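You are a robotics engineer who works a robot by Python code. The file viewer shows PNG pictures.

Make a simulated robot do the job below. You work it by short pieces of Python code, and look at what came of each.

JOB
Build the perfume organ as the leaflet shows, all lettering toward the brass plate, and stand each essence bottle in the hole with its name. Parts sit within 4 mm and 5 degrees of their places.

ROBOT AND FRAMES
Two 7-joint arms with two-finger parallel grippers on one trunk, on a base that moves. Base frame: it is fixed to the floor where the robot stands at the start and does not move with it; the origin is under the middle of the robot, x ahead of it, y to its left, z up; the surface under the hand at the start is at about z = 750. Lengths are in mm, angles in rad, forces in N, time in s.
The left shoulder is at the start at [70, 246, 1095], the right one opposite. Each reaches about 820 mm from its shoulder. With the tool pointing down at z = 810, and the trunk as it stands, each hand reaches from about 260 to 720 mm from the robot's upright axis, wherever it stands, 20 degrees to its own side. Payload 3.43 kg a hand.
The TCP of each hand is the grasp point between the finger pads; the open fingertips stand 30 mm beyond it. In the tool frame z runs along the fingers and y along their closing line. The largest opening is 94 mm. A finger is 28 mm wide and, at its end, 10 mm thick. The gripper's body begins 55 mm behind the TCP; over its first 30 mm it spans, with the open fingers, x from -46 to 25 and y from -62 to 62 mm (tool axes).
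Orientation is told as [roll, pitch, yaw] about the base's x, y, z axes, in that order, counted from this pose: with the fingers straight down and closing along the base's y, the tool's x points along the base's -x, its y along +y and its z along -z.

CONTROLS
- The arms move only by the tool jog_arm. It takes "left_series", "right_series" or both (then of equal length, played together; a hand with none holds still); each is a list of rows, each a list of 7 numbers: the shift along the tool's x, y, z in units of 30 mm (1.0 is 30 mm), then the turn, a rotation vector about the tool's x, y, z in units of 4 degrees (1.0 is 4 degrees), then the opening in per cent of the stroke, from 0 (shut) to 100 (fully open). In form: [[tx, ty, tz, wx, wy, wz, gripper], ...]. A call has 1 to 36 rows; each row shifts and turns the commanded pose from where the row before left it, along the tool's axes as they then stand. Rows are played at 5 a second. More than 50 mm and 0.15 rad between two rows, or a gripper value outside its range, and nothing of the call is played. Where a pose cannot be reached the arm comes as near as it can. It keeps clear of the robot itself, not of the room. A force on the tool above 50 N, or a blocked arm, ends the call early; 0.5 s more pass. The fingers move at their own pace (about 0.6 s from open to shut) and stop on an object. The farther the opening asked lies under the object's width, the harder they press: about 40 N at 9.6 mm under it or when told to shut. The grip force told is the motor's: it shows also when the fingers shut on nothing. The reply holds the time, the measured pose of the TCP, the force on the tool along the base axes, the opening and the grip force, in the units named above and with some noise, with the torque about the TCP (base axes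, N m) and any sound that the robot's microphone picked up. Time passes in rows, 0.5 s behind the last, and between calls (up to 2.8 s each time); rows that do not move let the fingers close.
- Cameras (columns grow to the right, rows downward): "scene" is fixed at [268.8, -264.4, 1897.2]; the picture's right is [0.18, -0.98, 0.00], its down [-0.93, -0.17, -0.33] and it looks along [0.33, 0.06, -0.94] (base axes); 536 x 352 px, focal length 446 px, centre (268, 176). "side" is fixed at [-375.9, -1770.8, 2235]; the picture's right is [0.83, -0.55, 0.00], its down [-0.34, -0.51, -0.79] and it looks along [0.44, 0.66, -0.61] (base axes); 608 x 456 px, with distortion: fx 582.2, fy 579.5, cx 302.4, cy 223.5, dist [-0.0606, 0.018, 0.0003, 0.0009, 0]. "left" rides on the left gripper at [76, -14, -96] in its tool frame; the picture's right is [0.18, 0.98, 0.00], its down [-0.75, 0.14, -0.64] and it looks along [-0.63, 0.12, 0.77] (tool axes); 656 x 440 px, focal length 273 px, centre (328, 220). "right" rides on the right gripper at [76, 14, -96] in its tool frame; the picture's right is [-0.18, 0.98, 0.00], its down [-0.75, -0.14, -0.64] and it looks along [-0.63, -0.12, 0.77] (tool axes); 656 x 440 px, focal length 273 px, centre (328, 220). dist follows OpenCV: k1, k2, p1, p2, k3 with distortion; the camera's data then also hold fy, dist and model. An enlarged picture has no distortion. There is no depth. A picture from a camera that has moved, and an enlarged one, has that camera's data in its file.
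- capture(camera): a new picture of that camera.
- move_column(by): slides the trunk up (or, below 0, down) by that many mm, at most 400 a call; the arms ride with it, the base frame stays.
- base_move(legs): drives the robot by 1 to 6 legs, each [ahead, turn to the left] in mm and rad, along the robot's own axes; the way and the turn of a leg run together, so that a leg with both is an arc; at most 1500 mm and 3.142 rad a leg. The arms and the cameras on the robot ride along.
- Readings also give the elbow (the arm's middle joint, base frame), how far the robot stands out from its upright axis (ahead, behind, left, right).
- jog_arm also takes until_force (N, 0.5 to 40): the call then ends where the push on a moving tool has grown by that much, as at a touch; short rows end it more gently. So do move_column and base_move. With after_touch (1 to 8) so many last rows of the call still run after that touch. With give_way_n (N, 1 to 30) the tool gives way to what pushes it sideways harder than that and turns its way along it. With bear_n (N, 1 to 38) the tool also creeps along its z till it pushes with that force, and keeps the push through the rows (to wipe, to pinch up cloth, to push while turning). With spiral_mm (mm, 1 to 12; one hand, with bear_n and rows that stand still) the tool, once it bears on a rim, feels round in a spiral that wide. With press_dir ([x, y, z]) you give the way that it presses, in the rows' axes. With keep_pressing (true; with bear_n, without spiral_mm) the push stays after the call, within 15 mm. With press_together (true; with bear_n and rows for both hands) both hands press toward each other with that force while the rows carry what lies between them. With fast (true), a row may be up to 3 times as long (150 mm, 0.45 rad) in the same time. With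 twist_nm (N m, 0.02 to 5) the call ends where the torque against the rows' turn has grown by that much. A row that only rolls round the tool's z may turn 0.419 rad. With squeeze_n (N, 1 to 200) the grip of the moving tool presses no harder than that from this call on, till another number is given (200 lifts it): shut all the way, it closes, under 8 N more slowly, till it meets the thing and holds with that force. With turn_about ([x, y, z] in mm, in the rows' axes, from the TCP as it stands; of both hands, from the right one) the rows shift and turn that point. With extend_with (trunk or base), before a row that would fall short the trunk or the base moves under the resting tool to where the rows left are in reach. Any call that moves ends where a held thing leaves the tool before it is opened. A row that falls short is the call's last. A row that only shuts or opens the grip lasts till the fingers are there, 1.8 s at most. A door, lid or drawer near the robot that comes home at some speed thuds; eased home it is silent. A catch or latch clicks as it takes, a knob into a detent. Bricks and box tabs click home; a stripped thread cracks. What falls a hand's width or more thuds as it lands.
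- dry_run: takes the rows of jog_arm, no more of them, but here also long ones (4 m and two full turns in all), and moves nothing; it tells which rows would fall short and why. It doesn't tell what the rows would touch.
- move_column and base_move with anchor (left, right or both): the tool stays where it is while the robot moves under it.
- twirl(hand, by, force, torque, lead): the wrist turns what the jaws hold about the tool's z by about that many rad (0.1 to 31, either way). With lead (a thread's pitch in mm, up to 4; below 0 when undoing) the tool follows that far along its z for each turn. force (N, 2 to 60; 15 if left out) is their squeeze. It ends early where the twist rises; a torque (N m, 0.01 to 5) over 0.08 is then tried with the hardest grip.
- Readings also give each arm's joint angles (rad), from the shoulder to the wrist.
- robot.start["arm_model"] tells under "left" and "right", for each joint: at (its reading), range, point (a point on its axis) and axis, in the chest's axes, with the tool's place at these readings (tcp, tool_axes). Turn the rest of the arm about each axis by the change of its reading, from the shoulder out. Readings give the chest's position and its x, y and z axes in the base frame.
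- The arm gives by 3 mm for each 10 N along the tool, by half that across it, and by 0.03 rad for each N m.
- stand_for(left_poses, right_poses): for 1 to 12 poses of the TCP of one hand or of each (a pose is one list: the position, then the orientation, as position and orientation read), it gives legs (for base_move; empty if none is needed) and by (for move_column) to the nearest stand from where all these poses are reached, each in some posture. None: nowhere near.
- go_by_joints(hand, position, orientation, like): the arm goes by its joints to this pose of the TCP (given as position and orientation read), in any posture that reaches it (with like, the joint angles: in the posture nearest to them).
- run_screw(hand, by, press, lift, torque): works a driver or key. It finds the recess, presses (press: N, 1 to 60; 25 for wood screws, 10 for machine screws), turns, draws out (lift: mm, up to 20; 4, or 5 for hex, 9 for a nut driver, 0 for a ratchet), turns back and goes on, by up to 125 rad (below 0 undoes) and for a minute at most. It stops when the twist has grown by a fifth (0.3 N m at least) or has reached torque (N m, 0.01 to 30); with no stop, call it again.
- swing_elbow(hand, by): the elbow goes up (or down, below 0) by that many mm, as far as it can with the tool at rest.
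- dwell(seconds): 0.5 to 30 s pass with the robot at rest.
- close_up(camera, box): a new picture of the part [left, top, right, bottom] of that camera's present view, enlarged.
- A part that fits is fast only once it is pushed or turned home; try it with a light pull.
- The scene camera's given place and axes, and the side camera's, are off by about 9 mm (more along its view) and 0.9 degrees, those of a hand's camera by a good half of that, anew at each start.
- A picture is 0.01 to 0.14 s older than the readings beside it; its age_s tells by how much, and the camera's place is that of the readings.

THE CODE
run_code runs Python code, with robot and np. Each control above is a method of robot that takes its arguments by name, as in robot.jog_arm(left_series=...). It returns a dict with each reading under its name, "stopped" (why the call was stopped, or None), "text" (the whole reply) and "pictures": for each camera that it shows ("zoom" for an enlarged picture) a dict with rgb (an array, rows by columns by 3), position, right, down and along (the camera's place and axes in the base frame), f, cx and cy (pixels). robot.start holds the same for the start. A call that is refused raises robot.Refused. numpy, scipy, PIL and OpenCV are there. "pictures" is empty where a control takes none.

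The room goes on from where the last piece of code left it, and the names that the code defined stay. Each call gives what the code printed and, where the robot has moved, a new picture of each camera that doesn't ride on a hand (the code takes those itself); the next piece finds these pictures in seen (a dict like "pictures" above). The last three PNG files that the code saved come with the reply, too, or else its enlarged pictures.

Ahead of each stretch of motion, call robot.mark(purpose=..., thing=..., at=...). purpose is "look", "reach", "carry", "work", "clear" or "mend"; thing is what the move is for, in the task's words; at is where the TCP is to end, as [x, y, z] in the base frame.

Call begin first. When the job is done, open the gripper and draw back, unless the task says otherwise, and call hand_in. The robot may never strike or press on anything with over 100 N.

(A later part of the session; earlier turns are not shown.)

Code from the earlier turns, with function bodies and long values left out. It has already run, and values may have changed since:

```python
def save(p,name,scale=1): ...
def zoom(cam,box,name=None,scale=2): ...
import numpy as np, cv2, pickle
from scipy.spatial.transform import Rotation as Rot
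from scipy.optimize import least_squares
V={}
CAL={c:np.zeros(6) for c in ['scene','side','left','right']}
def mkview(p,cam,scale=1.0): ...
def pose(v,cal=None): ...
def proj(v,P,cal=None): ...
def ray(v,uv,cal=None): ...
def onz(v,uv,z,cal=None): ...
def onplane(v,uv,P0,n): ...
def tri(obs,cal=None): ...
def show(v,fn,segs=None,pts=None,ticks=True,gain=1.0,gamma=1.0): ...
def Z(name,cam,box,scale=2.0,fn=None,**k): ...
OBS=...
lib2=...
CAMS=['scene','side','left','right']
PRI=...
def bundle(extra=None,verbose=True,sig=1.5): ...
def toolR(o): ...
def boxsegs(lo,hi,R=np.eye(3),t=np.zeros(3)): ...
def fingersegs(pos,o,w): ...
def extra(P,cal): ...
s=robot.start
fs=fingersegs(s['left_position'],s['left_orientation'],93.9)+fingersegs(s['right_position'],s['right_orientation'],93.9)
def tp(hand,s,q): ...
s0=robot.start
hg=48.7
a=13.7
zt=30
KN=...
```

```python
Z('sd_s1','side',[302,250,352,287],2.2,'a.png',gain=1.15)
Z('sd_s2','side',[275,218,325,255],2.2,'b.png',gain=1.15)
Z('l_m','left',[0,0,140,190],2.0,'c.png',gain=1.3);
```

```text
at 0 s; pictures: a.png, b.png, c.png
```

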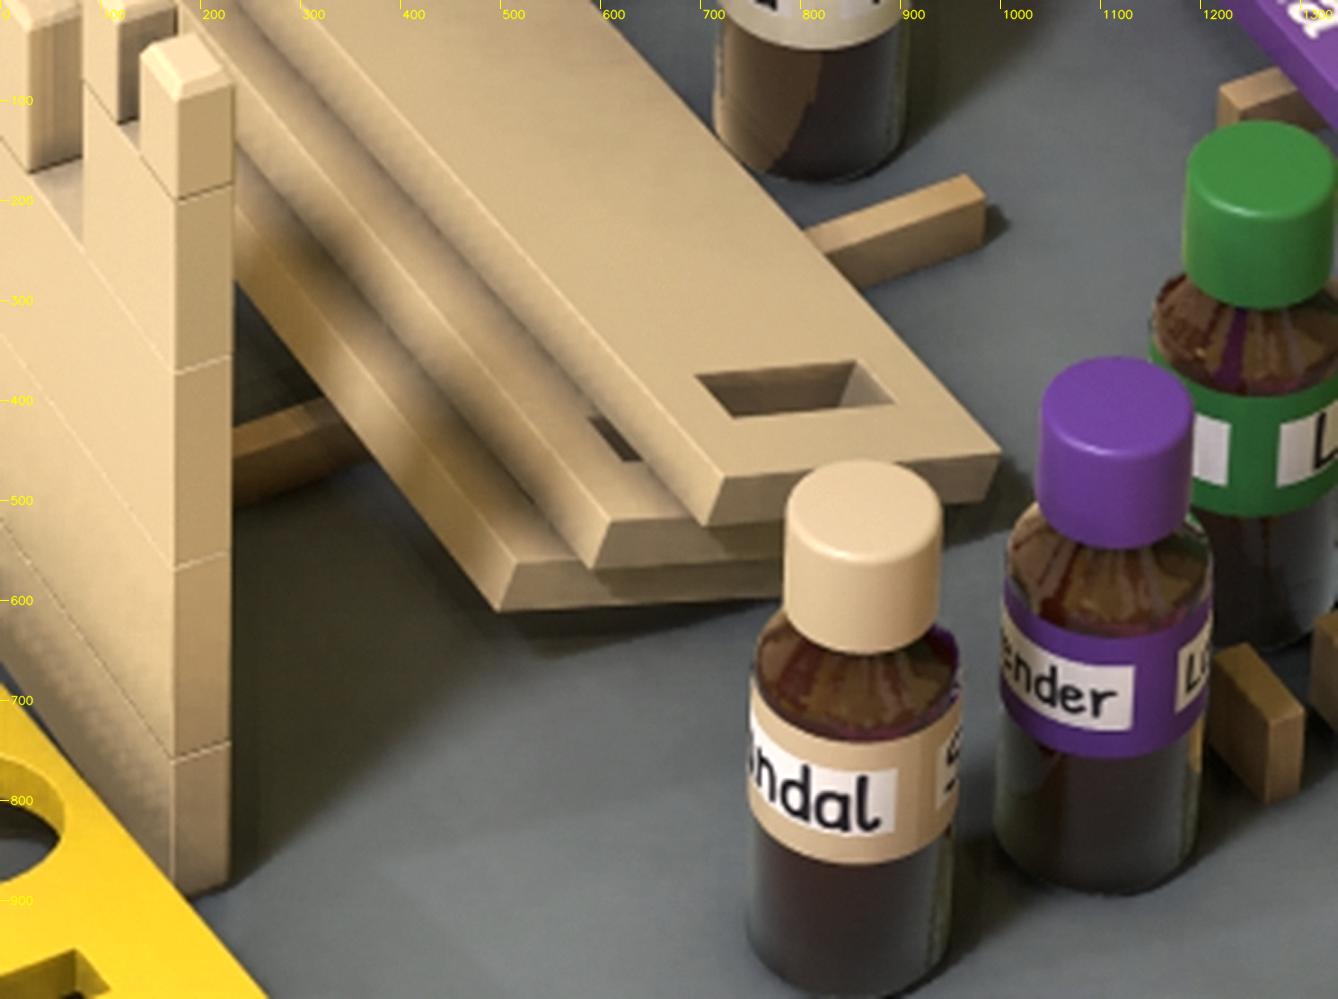

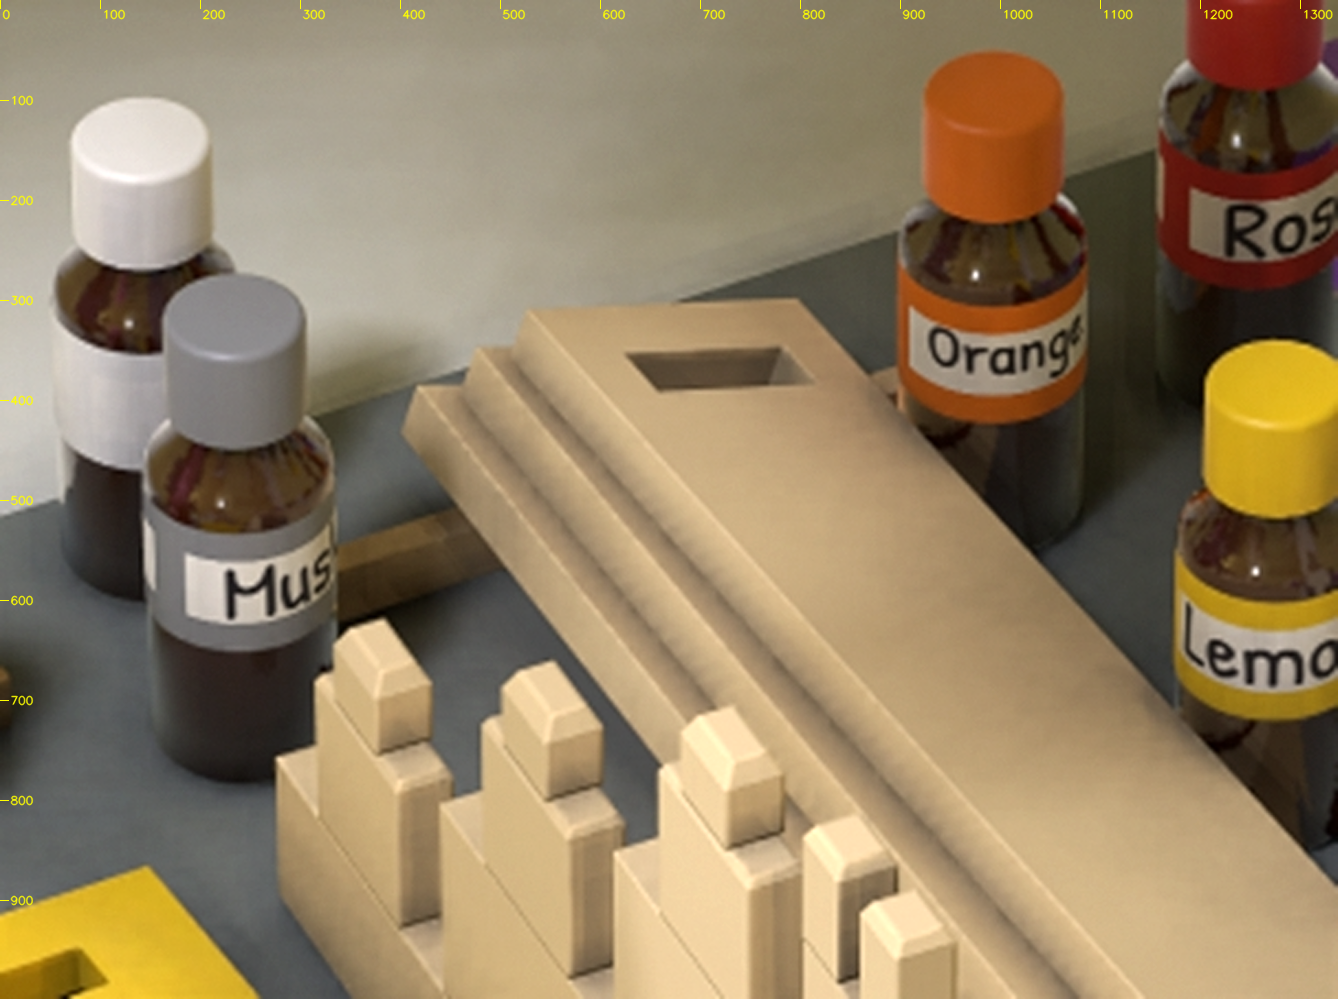

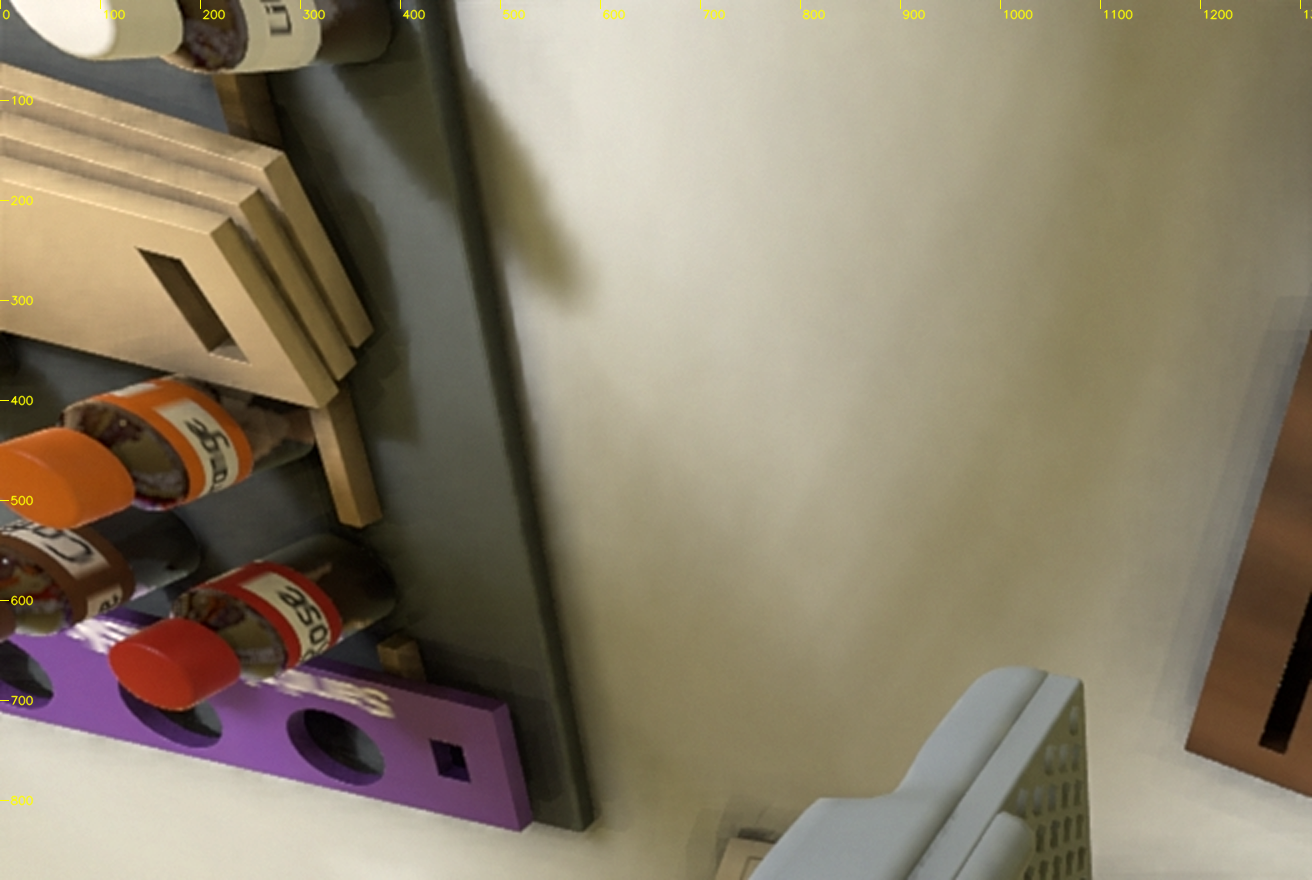

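```python
OBS['S_BL']+=[('l_m',(316,407)),('sd_s2',(798,299))]
OBS['S_FL']+=[('l_m',(210,234)),('sd_s2',(528,311))]
OBS['S_BR']+=[('sd_s1',(1001,450))]
OBS['S_FR']+=[('sd_s1',(722,478))]
OBS['U_BL']+=[('l_m',(521,831))]
OBS['U_FL']+=[('l_m',(492,710))]
OBS['S2_FL']=[('l_m',(240,203)),('sd_s2',(477,349)),('sc_m1',(312,667))]
OBS['S3_FL']=[('l_m',(266,166)),('sd_s2',(416,386)),('sc_m1',(293,690))]
OBS['S2_FR']=[('sd_s1',(610,519)),('r_m3',(198,203))]
OBS['S3_FLb']=[('l_m',(283,151)),('sd_s2',(402,432)),('sc_m1',(290,707))]
OBS['S_FLb']=[('l_m',(229,218)),('sd_s2',(514,356))]
OBS['slatR_b1']=[('sd_s1',(965,175)),('r_m3',(476,425)),('sc_m1',(1056,572))]
OBS['slatR_b2']=[('sd_s1',(985,198)),('r_m3',(455,427)),('sc_m1',(1076,577))]
OBS['slatL_b1']=[('l_m',(361,528)),('sc_m1',(431,397))]
OBS['slatL_b2']=[('l_m',(340,521)),('sc_m1',(449,401))]
OBS['slatY1']=[('sd_m1',(306,458)),('r_m2',(1019,369)),('sc_m4',(300,415))]
OBS['slatY2']=[('sd_m1',(317,468)),('r_m2',(996,371)),('sc_m4',(320,419))]
P=bundle(extra,verbose=False)
for n in P:
    if n[0] in 'SsU': print(n,P[n].round(1))
```

```text
scene [ 0.01 -0.91  0.12] [ 5.6 -6.9 -9.8] sd [0.16 0.11 0.08] [2.1 2.8 1.5]
side [0.31 0.29 0.32] [-4.4  6.6  4.7] sd [0.08 0.09 0.11] [3.3 2.8 4.4]
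left [ 0.2  -0.56  0.1 ] [ 3.  -2.2 -0. ] sd [0.17 0.12 0.09] [0.5 0.6 0.8]
right [-0.22 -0.26 -0.32] [3.5 2.2 2.1] sd [0.13 0.13 0.1 ] [0.5 0.6 0.6]
Rose [ 735.4 -255.   838.1] [0.9 0.8 0.9] [0.5, 2.2, 6.3]
Lime [ 675.  -510.8  838.1] [0.9 0.9 0.8] [0.3, 2.0, 0.6, 4.6]
S2_FL [ 619.8 -216.8  790.9] [0.8 0.7 0.9] [0.4, 1.0, 6.0]
known [4.8, 4.8, 0.7, 5.2, 2.2, 11.4, 3.6, 2.2, 2.8, 3.5, 2.5, 2.9, 3.8, 4.1, 2.6]
SRf_i [539.1 105.7 776.4]
SRf_o [537.2  96.8 776.4]
SRb_i [738.5  56.3 776.4]
SRb_o [736.4  47.4 776.4]
SLf_o [593.4 324.1 776.4]
SLf_i [591.3 315.6 776.4]
Sandal [ 588.1 -536.5  838.1]
U_BL [ 818.5 -216.5  778. ]
U_BR [ 787.1 -474.9  778.8]
U_FR [ 738.2 -468.6  778.4]
U_FL [ 769.  -210.9  778.3]
S_BL [ 672.9 -224.7  782.7]
S_FL [ 626.2 -221.2  798.2]
S_BR [ 653.8 -483.8  777. ]
S_FR [ 606.9 -480.8  792.9]
S2_FL [ 619.8 -216.8  790.9]
S3_FL [ 611.9 -212.2  784.3]
S2_FR [ 591.6 -475.8  789.4]
S3_FLb [ 609.2 -212.2  776.8]
S_FLb [ 623.8 -221.1  790.7]
slatR_b1 [ 691.6 -425.6  768.8]
slatR_b2 [ 690.7 -431.6  769.1]
slatL_b1 [ 713.7 -236.3  770.5]
slatL_b2 [ 712.8 -241.9  770.9]
slatY1 [ 534.5 -215.1  769.1]
slatY2 [ 534.3 -220.8  769. ]
at 0 s; pictures: none, as the robot has not moved
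```

```python
Z('sd_c2a','side',[320,285,370,325],2.2,'a.png',gain=1.15)
Z('sd_c2b','side',[340,268,390,308],2.2,'b.png',gain=1.15)
Z('r_c1','right',[215,105,395,215],2.0,'c.png')
A,e=tri([('sd_m2',(293,797)),('sc_m3',(924,686)),('r_m1',(307,163))]);print(A,e)
A2,e=tri([('sd_m2',(276,779)),('sc_m3',(888,693)),('r_m1',(331,153))]);print(A2,e)
B,e=tri([('sd_m2',(913,270)),('sc_m2',(1133,563))]);print(B,e)
for uv,v in [((879,625),'sd_m2'),((293,859),'sd_m2'),((856,685),'sc_m3'),((877,697),'sc_m2'),((377,141),'r_m1')]: print(onz(v,uv,758.3))
```

```text
[ 442.30441497 -671.21360959  787.12693656] [0.19116766304914107, 0.29558091075154824, 0.1582500061439354]
[ 440.8291875  -662.16769266  786.2979994 ] [1.9685237159747437, 2.055372650552075, 0.6058831182315048]
[ 645.29711014 -693.03471997  905.32685991] [0.22738076366170154, 0.22738076366189147]
[ 647.46763241 -691.2615297   758.3       ]
[ 444.54096192 -669.40700633  758.3       ]
[ 443.45710332 -663.22042516  758.3       ]
[ 646.79179377 -684.43821265  758.3       ]
[ 444.18537216 -665.35429687  758.3       ]
at 0 s; pictures: a.png, b.png, c.png
```

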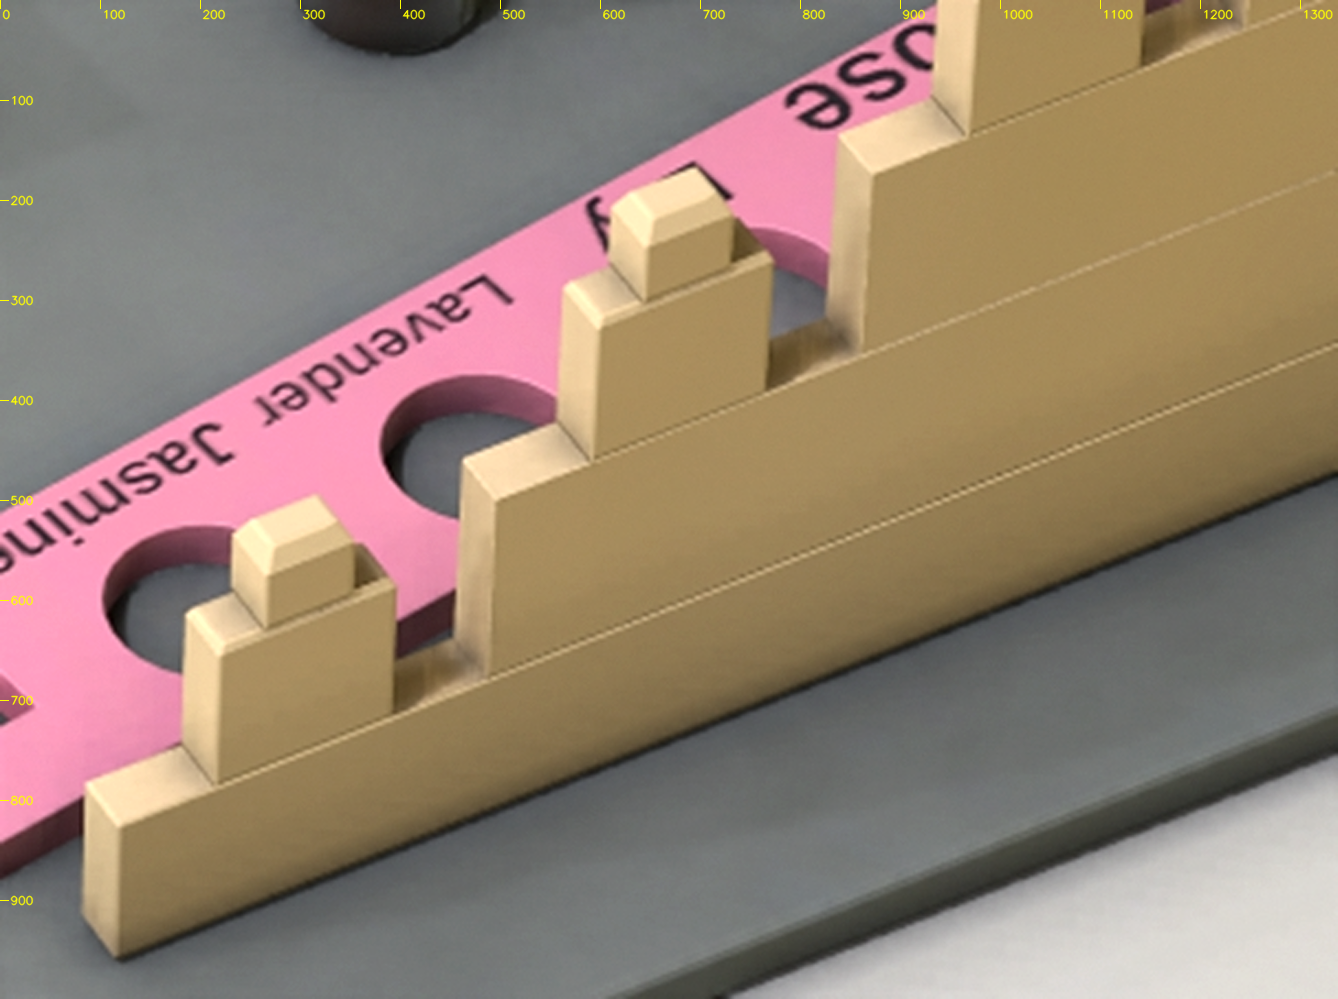

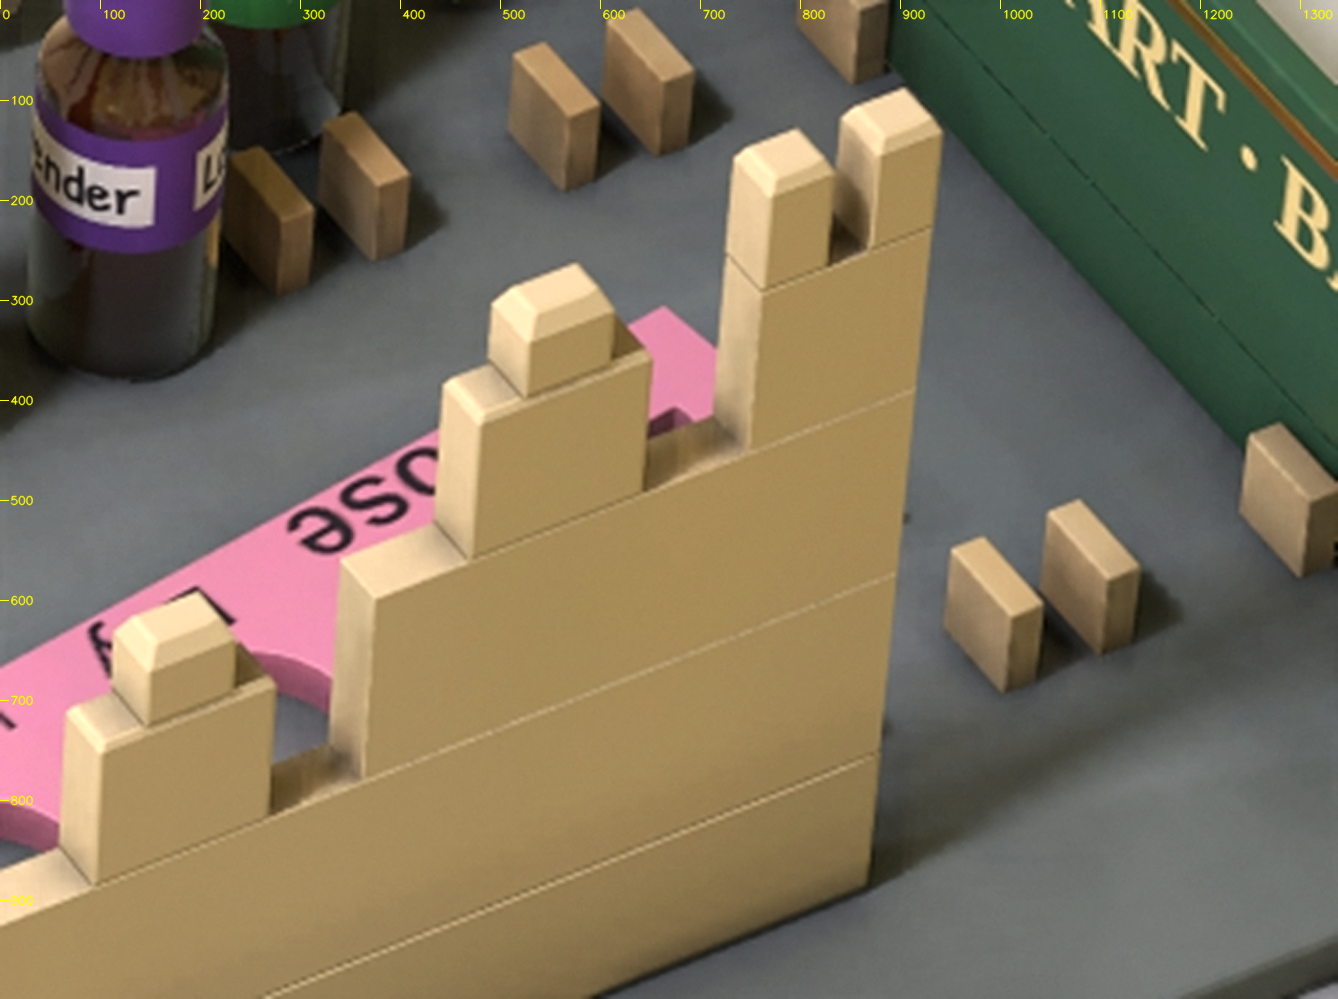

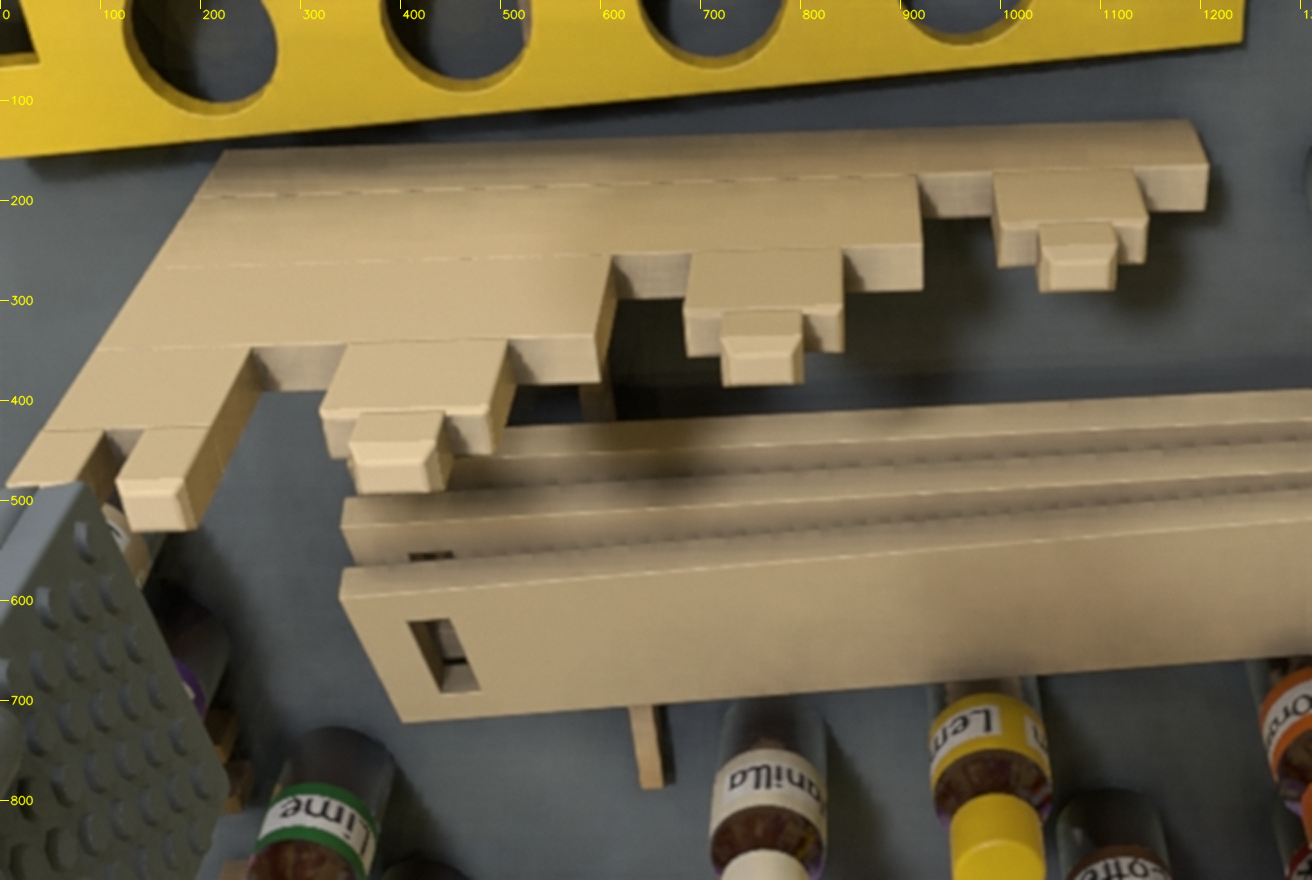

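```python
from types import SimpleNamespace as NS
def fitmodel(obs,params,fixed={},prior={},verbose=True):
    names=list(params);x0=np.array([params[n] for n in names],float)
    def res(x):
        m=NS(**dict(zip(names,x)),**fixed);r=[]
        for v,uv,fn in obs:
            Pw=fn(m); R,p=pose(V[v]); d=(Pw-p)@R[:,2]
            r.append((proj(v,Pw)-uv)*d/V[v]['f']/0.35)
        r.append([(getattr(m,k)-a)/b for k,(a,b) in prior.items()])
        return np.concatenate(r)
    s=least_squares(res,x0,loss='soft_l1')
    sd=np.sqrt(np.diag(np.linalg.pinv(s.jac.T@s.jac)))
    if verbose:
        print({n:(round(float(a),2),round(float(b),2)) for n,a,b in zip(names,s.x,sd)})
        e=np.linalg.norm(s.fun[:2*len(obs)].reshape(-1,2),axis=1)*0.35; print('res mm',e.round(1))
    return NS(**dict(zip(names,s.x)),**fixed)
def Rz(deg): return Rot.from_euler('z',deg,degrees=True).as_matrix()
def cp(k,u,w,h):
    return lambda m: np.array([getattr(m,'x'+k),getattr(m,'y'+k),m.z0])+Rz(getattr(m,'th'+k))@np.array([eval(u,vars(m).copy()),w*m.t/2,eval(h,vars(m).copy())])
T='''sd_c2a 2 0 - 0 119 959;sd_c2a 2 0 + 0 83 915;sd_c2a 2 0 - h1 121 826;sd_c2a 2 0 + h1 86 783;sd_c2a 2 a1 - h1 218 783;sd_c2a 2 a1 + h1 183 742;sd_c2a 2 a2 - h1 392 714;sd_c2a 2 p - h1 490 675;sd_c2a 2 p - h1+s 497 499;sd_c2a 2 p + h1+s 463 459;sd_c2a 2 p+a1 - h1+s 593 460;sd_c2a 2 p+a2 - h1+s 766 391;sd_c2a 2 2*p - h1+s 862 353;sd_c2a 2 2*p - h1+2*s 873 174;sd_c2a 2 2*p + h1+2*s 839 134;sd_c2a 2 2*p+a1 - h1+2*s 968 134;sd_c2a 2 2*p+a2 - h1+2*s 1141 67;sd_c2a 2 b1 - h1+ht 266 628;sd_c2a 2 b2 - h1+ht 354 590;sd_c2a 2 p+b1 - h1+s+ht 645 301;sd_c2a 2 p+b2 - h1+s+ht 731 265;sd_c2a 2 b1 - h1+hp 267 573;sd_c2a 2 b2 - h1+hp 354 540;
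sd_c2b 2 L - 0 868 884;sd_c2b 2 L - h1 881 751;sd_c2b 2 L - h1+s 896 573;sd_c2b 2 L - h1+2*s 915 389;sd_c2b 2 L - hs 932 227;sd_c2b 2 3*p - h1+2*s 748 449;sd_c2b 2 3*p - hs 763 290;sd_c2b 2 s1 - hs 829 266;sd_c2b 2 s2 - hs 869 250;sd_c2b 2 2*p - h1+2*s 376 598;sd_c2b 2 2*p+a1 - h1+2*s 471 558;sd_c2b 2 2*p+a2 - h1+2*s 644 492;sd_c2b 2 2*p+b1 - h1+2*s+ht 526 397;sd_c2b 2 2*p+b2 - h1+2*s+ht 611 362;sd_c2b 2 L - H 942 131;sd_c2b 2 3*p - H 769 193;
r_c1 1 0 - 0 1190 120;r_c1 1 L - 0 224 151;r_c1 1 0 - h1 1208 164;r_c1 1 0 + h1 1205 209;r_c1 1 a1 - h1 1134 169;r_c1 1 a2 - h1 993 173;r_c1 1 p - h1 917 175;r_c1 1 p - h1+s 921 243;r_c1 1 p + h1+s 922 289;r_c1 1 p+a1 - h1+s 842 248;r_c1 1 p+a2 - h1+s 690 253;r_c1 1 2*p - h1+s 611 255;r_c1 1 2*p - h1+2*s 593 334;r_c1 1 2*p + h1+2*s 600 382;r_c1 1 2*p+a1 - h1+2*s 507 339;r_c1 1 2*p+a2 - h1+2*s 346 344;r_c1 1 3*p - h1+2*s 251 348;r_c1 1 L - h1+2*s 101 350;r_c1 1 3*p - hs 207 427;r_c1 1 s1 - hs 143 430;r_c1 1 s2 - hs 105 431;r_c1 1 L - hs 43 432;
sd_s1 1 L - h1 172 758;sd_s1 1 L + h1 229 742;sd_s1 1 L - h1+s 175 570;sd_s1 1 L + h1+s 231 553;sd_s1 1 L - h1+2*s 176 373;sd_s1 1 L + h1+2*s 232 356;sd_s1 1 L - hs 178 199;sd_s1 1 L + hs 233 183;sd_s1 1 L + 0 230 886;sd_s2 1 0 - h1 277 760;sd_s2 1 0 - 0 281 878;sc_m3 1 L - 0 208 304;
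sc_m3 2 0 + 0 856 685;sc_m3 2 0 + h1 888 693;sc_m3 2 0 - h1 924 686;sc_m3 2 p - h1+s 1007 456;sc_m3 2 2*p - h1+2*s 1096 217;sc_m2 2 L + 0 877 697;r_m1 2 0 + 0 377 141;r_m1 2 0 + h1 331 153;r_m1 2 0 - h1 307 163;r_m1 2 p - h1+s 348 358;r_m1 2 2*p - h1+2*s 380 548'''
obs=[]
for l in T.replace('\n','').split(';'):
    v,k,u,w,h,a_,b_=l.split(); obs.append((v,np.array([float(a_),float(b_)]),cp(k,u,1 if w=='+' else -1,h)))
CK=fitmodel(obs,dict(x1=555,y1=-280,th1=-100,x2=443,y2=-667,th2=-6,z0=759,t=8,L=204,h1=26,s=34,p=60,a1=16,a2=44,b1=23,b2=37,ht=25,hp=35,hs=125,H=144,s1=189,s2=195))
# pink rack holes
def loc(v,uv,z,O,th): return (Rz(-th)@(onz(v,uv,z)-O)).round(1)
O=P['P_FR'];d=P['P_FL']-O;th=np.degrees(np.arctan2(d[1],d[0]));print(th,np.linalg.norm(d))
for v,uv in [('sc_m3',(813,705)),('sc_m3',(692,602)),('sc_m3',(748,608)),('sc_m3',(747,647)),('sc_m3',(692,640)),('sc_m3',(745,490)),('sc_m3',(691,488)),('sc_m3',(799,492)),('sc_m3',(748,308)),('sc_m3',(751,133)),('sc_m2',(662,677)),('sc_m2',(618,532)),('sc_m2',(670,537)),('sc_m2',(669,571)),('sc_m2',(617,566)),('sc_m2',(732,502))]: print(uv,loc(v,uv,766.6,O,th))
```

```text
{'x1': (550.06, 0.17), 'y1': (-278.29, 0.14), 'th1': (-98.59, 0.06), 'x2': (442.43, 0.13), 'y2': (-666.87, 0.13), 'th2': (-6.09, 0.07), 'z0': (760.63, 0.27), 't': (8.66, 0.15), 'L': (204.53, 0.17), 'h1': (26.23, 0.3), 's': (34.78, 0.11), 'p': (58.52, 0.09), 'a1': (15.2, 0.21), 'a2': (43.29, 0.2), 'b1': (22.39, 0.28), 'b2': (36.17, 0.28), 'ht': (27.24, 0.29), 'hp': (37.48, 0.43), 'hs': (126.44, 0.37), 'H': (144.05, 0.65), 's1': (187.92, 0.47), 's2': (194.35, 0.4)}
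res mm [0.9 0.3 0.7 0.1 0.8 0.5 0.3 0.6 0.3 0.2 0.3 0.2 0.3 0.4 0.3 0.2 0.2 0.3
 0.5 0.2 0.1 0.2 0.1 0.3 0.2 0.4 0.2 0.4 1.5 1.1 0.5 0.4 0.4 0.3 0.3 0.4
 0.5 0.4 0.8 0.1 0.7 0.4 0.2 0.5 0.3 0.3 0.3 0.2 0.4 0.3 0.2 0.1 0.5 0.4
 0.5 2.  0.4 2.1 0.5 0.4 0.5 0.2 0.4 0.3 0.6 0.  0.4 0.1 0.5 0.7 0.6 2.9
 0.4 0.3 4.3 0.3 0.7 0.7 0.7 1.2 2.3 0.5 1.5 1.1]
2.6173288239051145 261.0936580099195
(813, 705) [  0.1 -50.    0.4]
(692, 602) [ 23.  -17.4   0.4]
(748, 608) [ 23.4 -32.4   0.4]
(747, 647) [ 13.  -32.3   0.4]
(692, 640) [ 12.9 -17.6   0.4]
(745, 490) [ 55.  -31.1   0.4]
(691, 488) [ 53.6 -16.5   0.4]
(799, 492) [ 56.5 -45.7   0.4]
(748, 308) [105.3 -31.1   0.4]
(751, 133) [155.1 -31.2   0.4]
(662, 677) [205.4 -31.2   0.4]
(618, 532) [247.3 -18.    0.4]
(670, 537) [247.7 -32.8   0.4]
(669, 571) [237.4 -32.7   0.4]
(617, 566) [236.9 -17.9   0.4]
(732, 502) [260.7 -50.4   0.4]
at 0 s; pictures: none, as the robot has not moved
```

```python
Z('sd_room','side',[60,220,380,456],2.0,'a.png',gain=1.2)
Z('sc_room','scene',[0,150,310,352],2.4,'b.png',gain=1.2)
Z('sd_rob','side',[30,50,330,275],2.0,'c.png',gain=1.2);
```

```text
at 0 s; pictures: a.png, b.png, c.png
```

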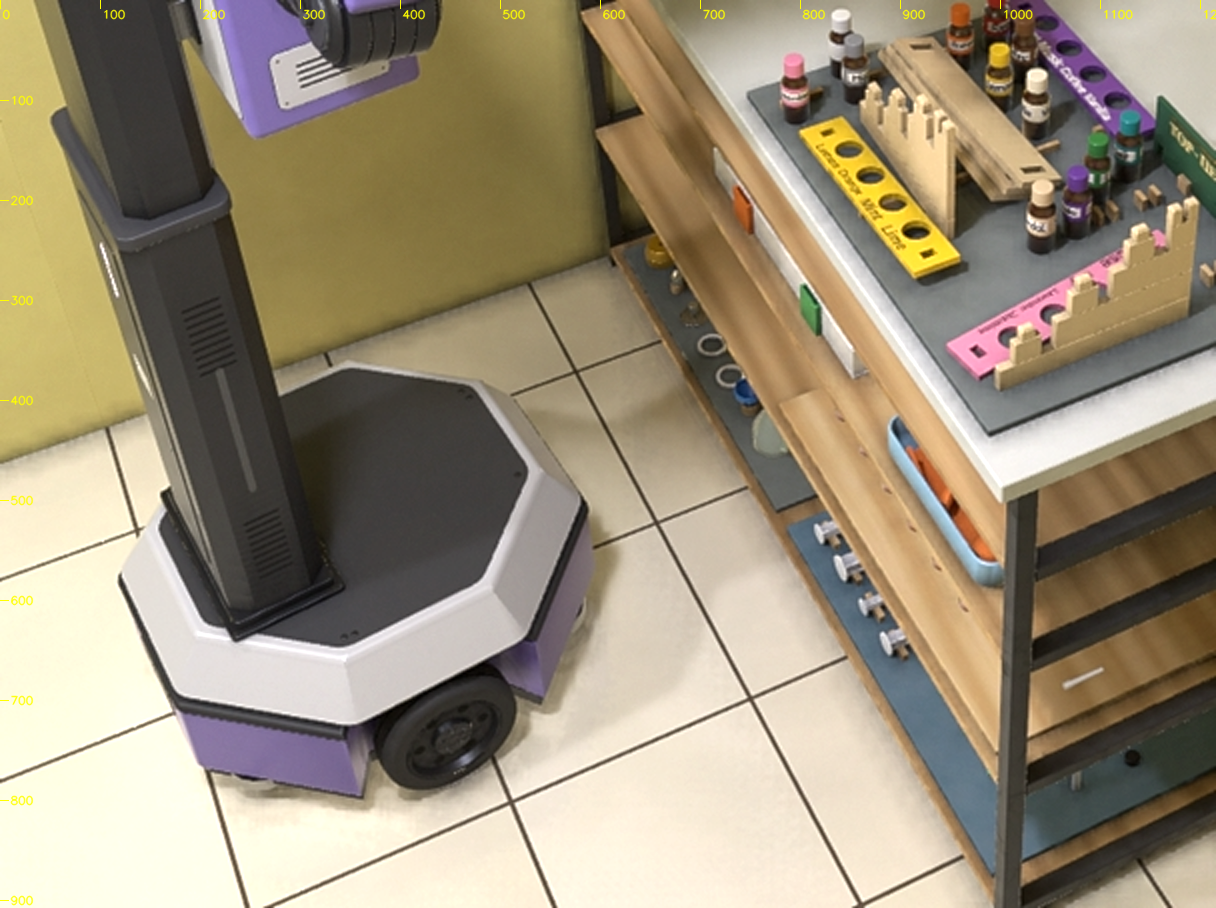

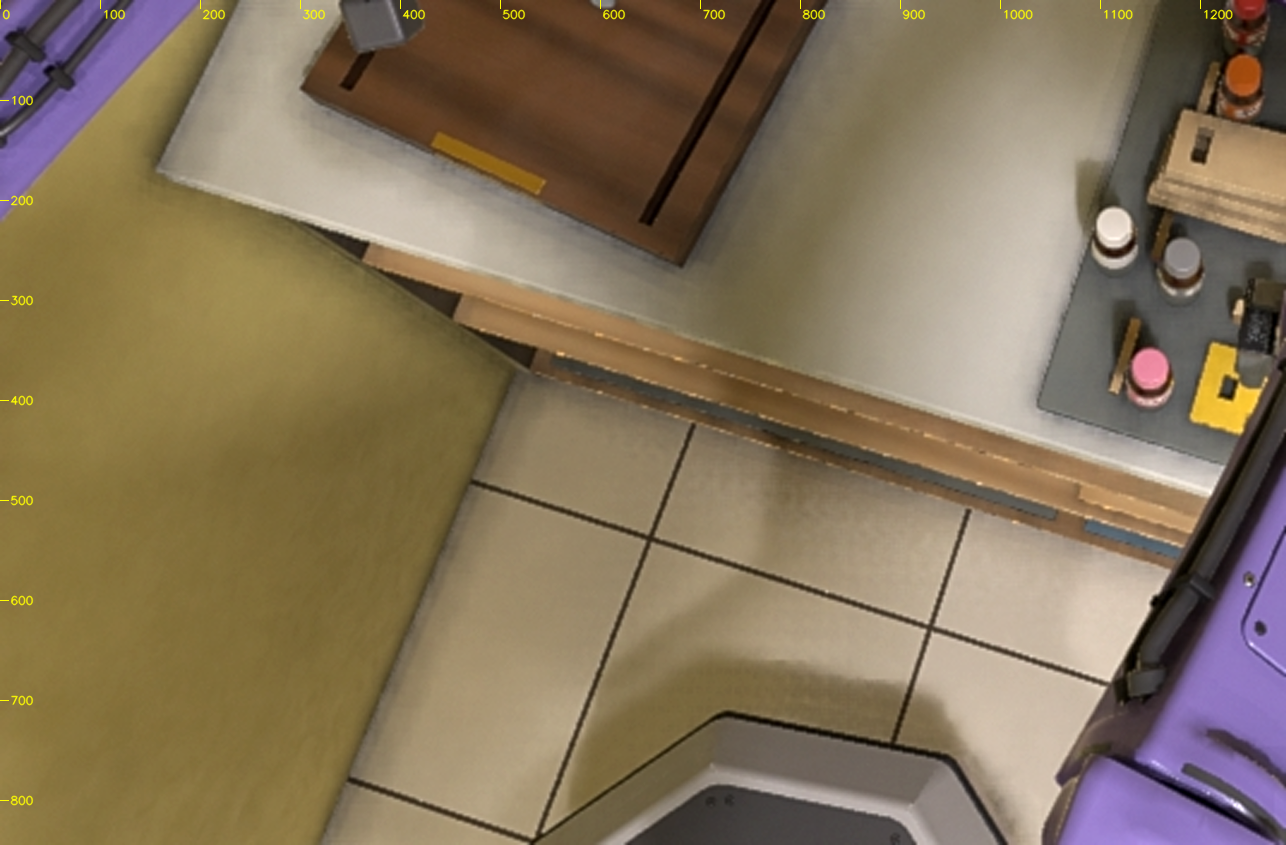

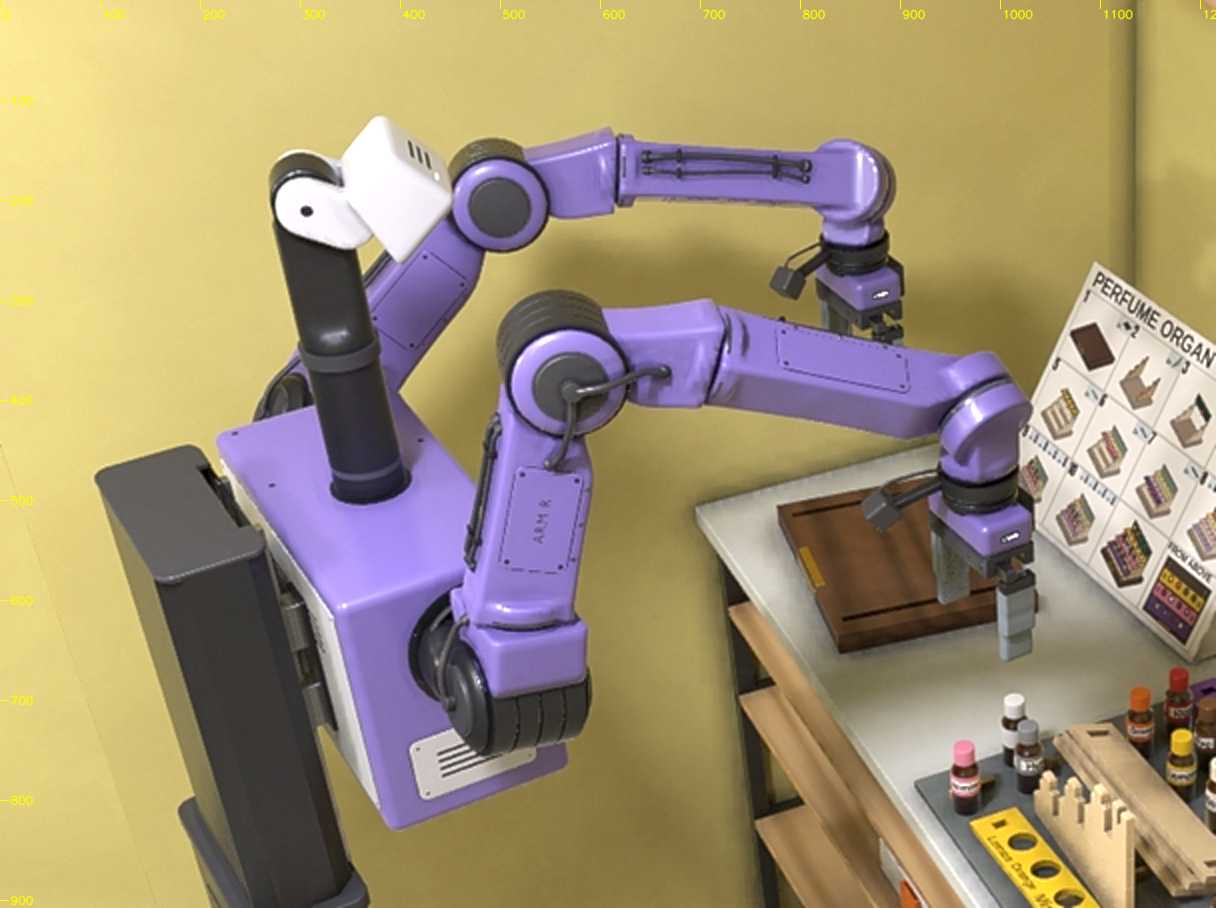

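```python
print('base front R',tri([('sc_room',(950,757)),('sd_room',(587,503))]))
X,_=tri([('sc_room',(950,757)),('sd_room',(587,503))]);zb=X[2]
for v,uv in [('sc_room',(724,712)),('sd_room',(535,640)),('sd_room',(350,737)),('sd_room',(174,708)),('sd_room',(119,582))]: print(onz(v,uv,zb).round())
print('table',[onz(v,uv,752).round() for v,uv in [('sc_room',(156,170)),('sc_room',(1200,495)),('sd_room',(1004,488)),('sc_room',(238,0))]])
print('floor',[onz(v,uv,0).round() for v,uv in [('sc_room',(512,370)),('sc_room',(325,840)),('sd_room',(612,262)),('sd_room',(0,462))]])
print('lower shelves',tri([('sc_room',(532,370)),('sd_room',(612,250))]),tri([('sc_room',(452,320)),('sd_room',(597,130))]),tri([('sc_room',(361,262)),('sd_room',(582,13))]))
Z('sc_leaf','scene',[100,0,300,135],2.0,'a.png')
Z('sd_leaf','side',[275,105,385,220],2.0,'b.png')
# finger grid overlay
R_=toolR(s0['right_orientation']);t_=np.array(s0['right_position'])
g=[]
for z in (30,20,10,0,-10,-20,-30,-40,-50,-55):
    g.append((t_+R_@[14,-48.7,z],t_+R_@[14,-68.7,z],(255,0,0)))
for y in (48.7,58.7,63.7,68.7):
    g.append((t_+R_@[14,-y,30],t_+R_@[14,-y,-55],(0,255,0)))
Z('r_fin','right',[60,150,300,330],2.0,'c.png',segs=g)
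```

```text
base front R (array([252.49013991, -99.66697791, 173.49436815]), [1.1153305528536335, 1.1153305528536115])
[252. 108. 173.]
[ 114. -245.  173.]
[-109. -248.  173.]
[-256. -104.  173.]
[-252.  100.  173.]
table [array([522., 439., 752.]), array([ 436., -276.,  752.]), array([ 384., -759.,  752.]), array([649., 426., 752.])]
floor [array([541., 451.,   0.]), array([ 66., 497.,   0.]), array([546., 428.,   0.]), array([-310.,  543.,    0.])]
lower shelves (array([541.14683038, 416.27906351,  35.74485562]), [1.5037049555312776, 1.5037049555311826]) (array([540.42911056, 417.71772317, 264.24081284]), [1.9225023323585502, 1.9225023323584352]) (array([540.15226759, 419.58751343, 468.33016887]), [1.6924000269657498, 1.6924000269656871])
at 0 s; pictures: a.png, b.png, c.png
```

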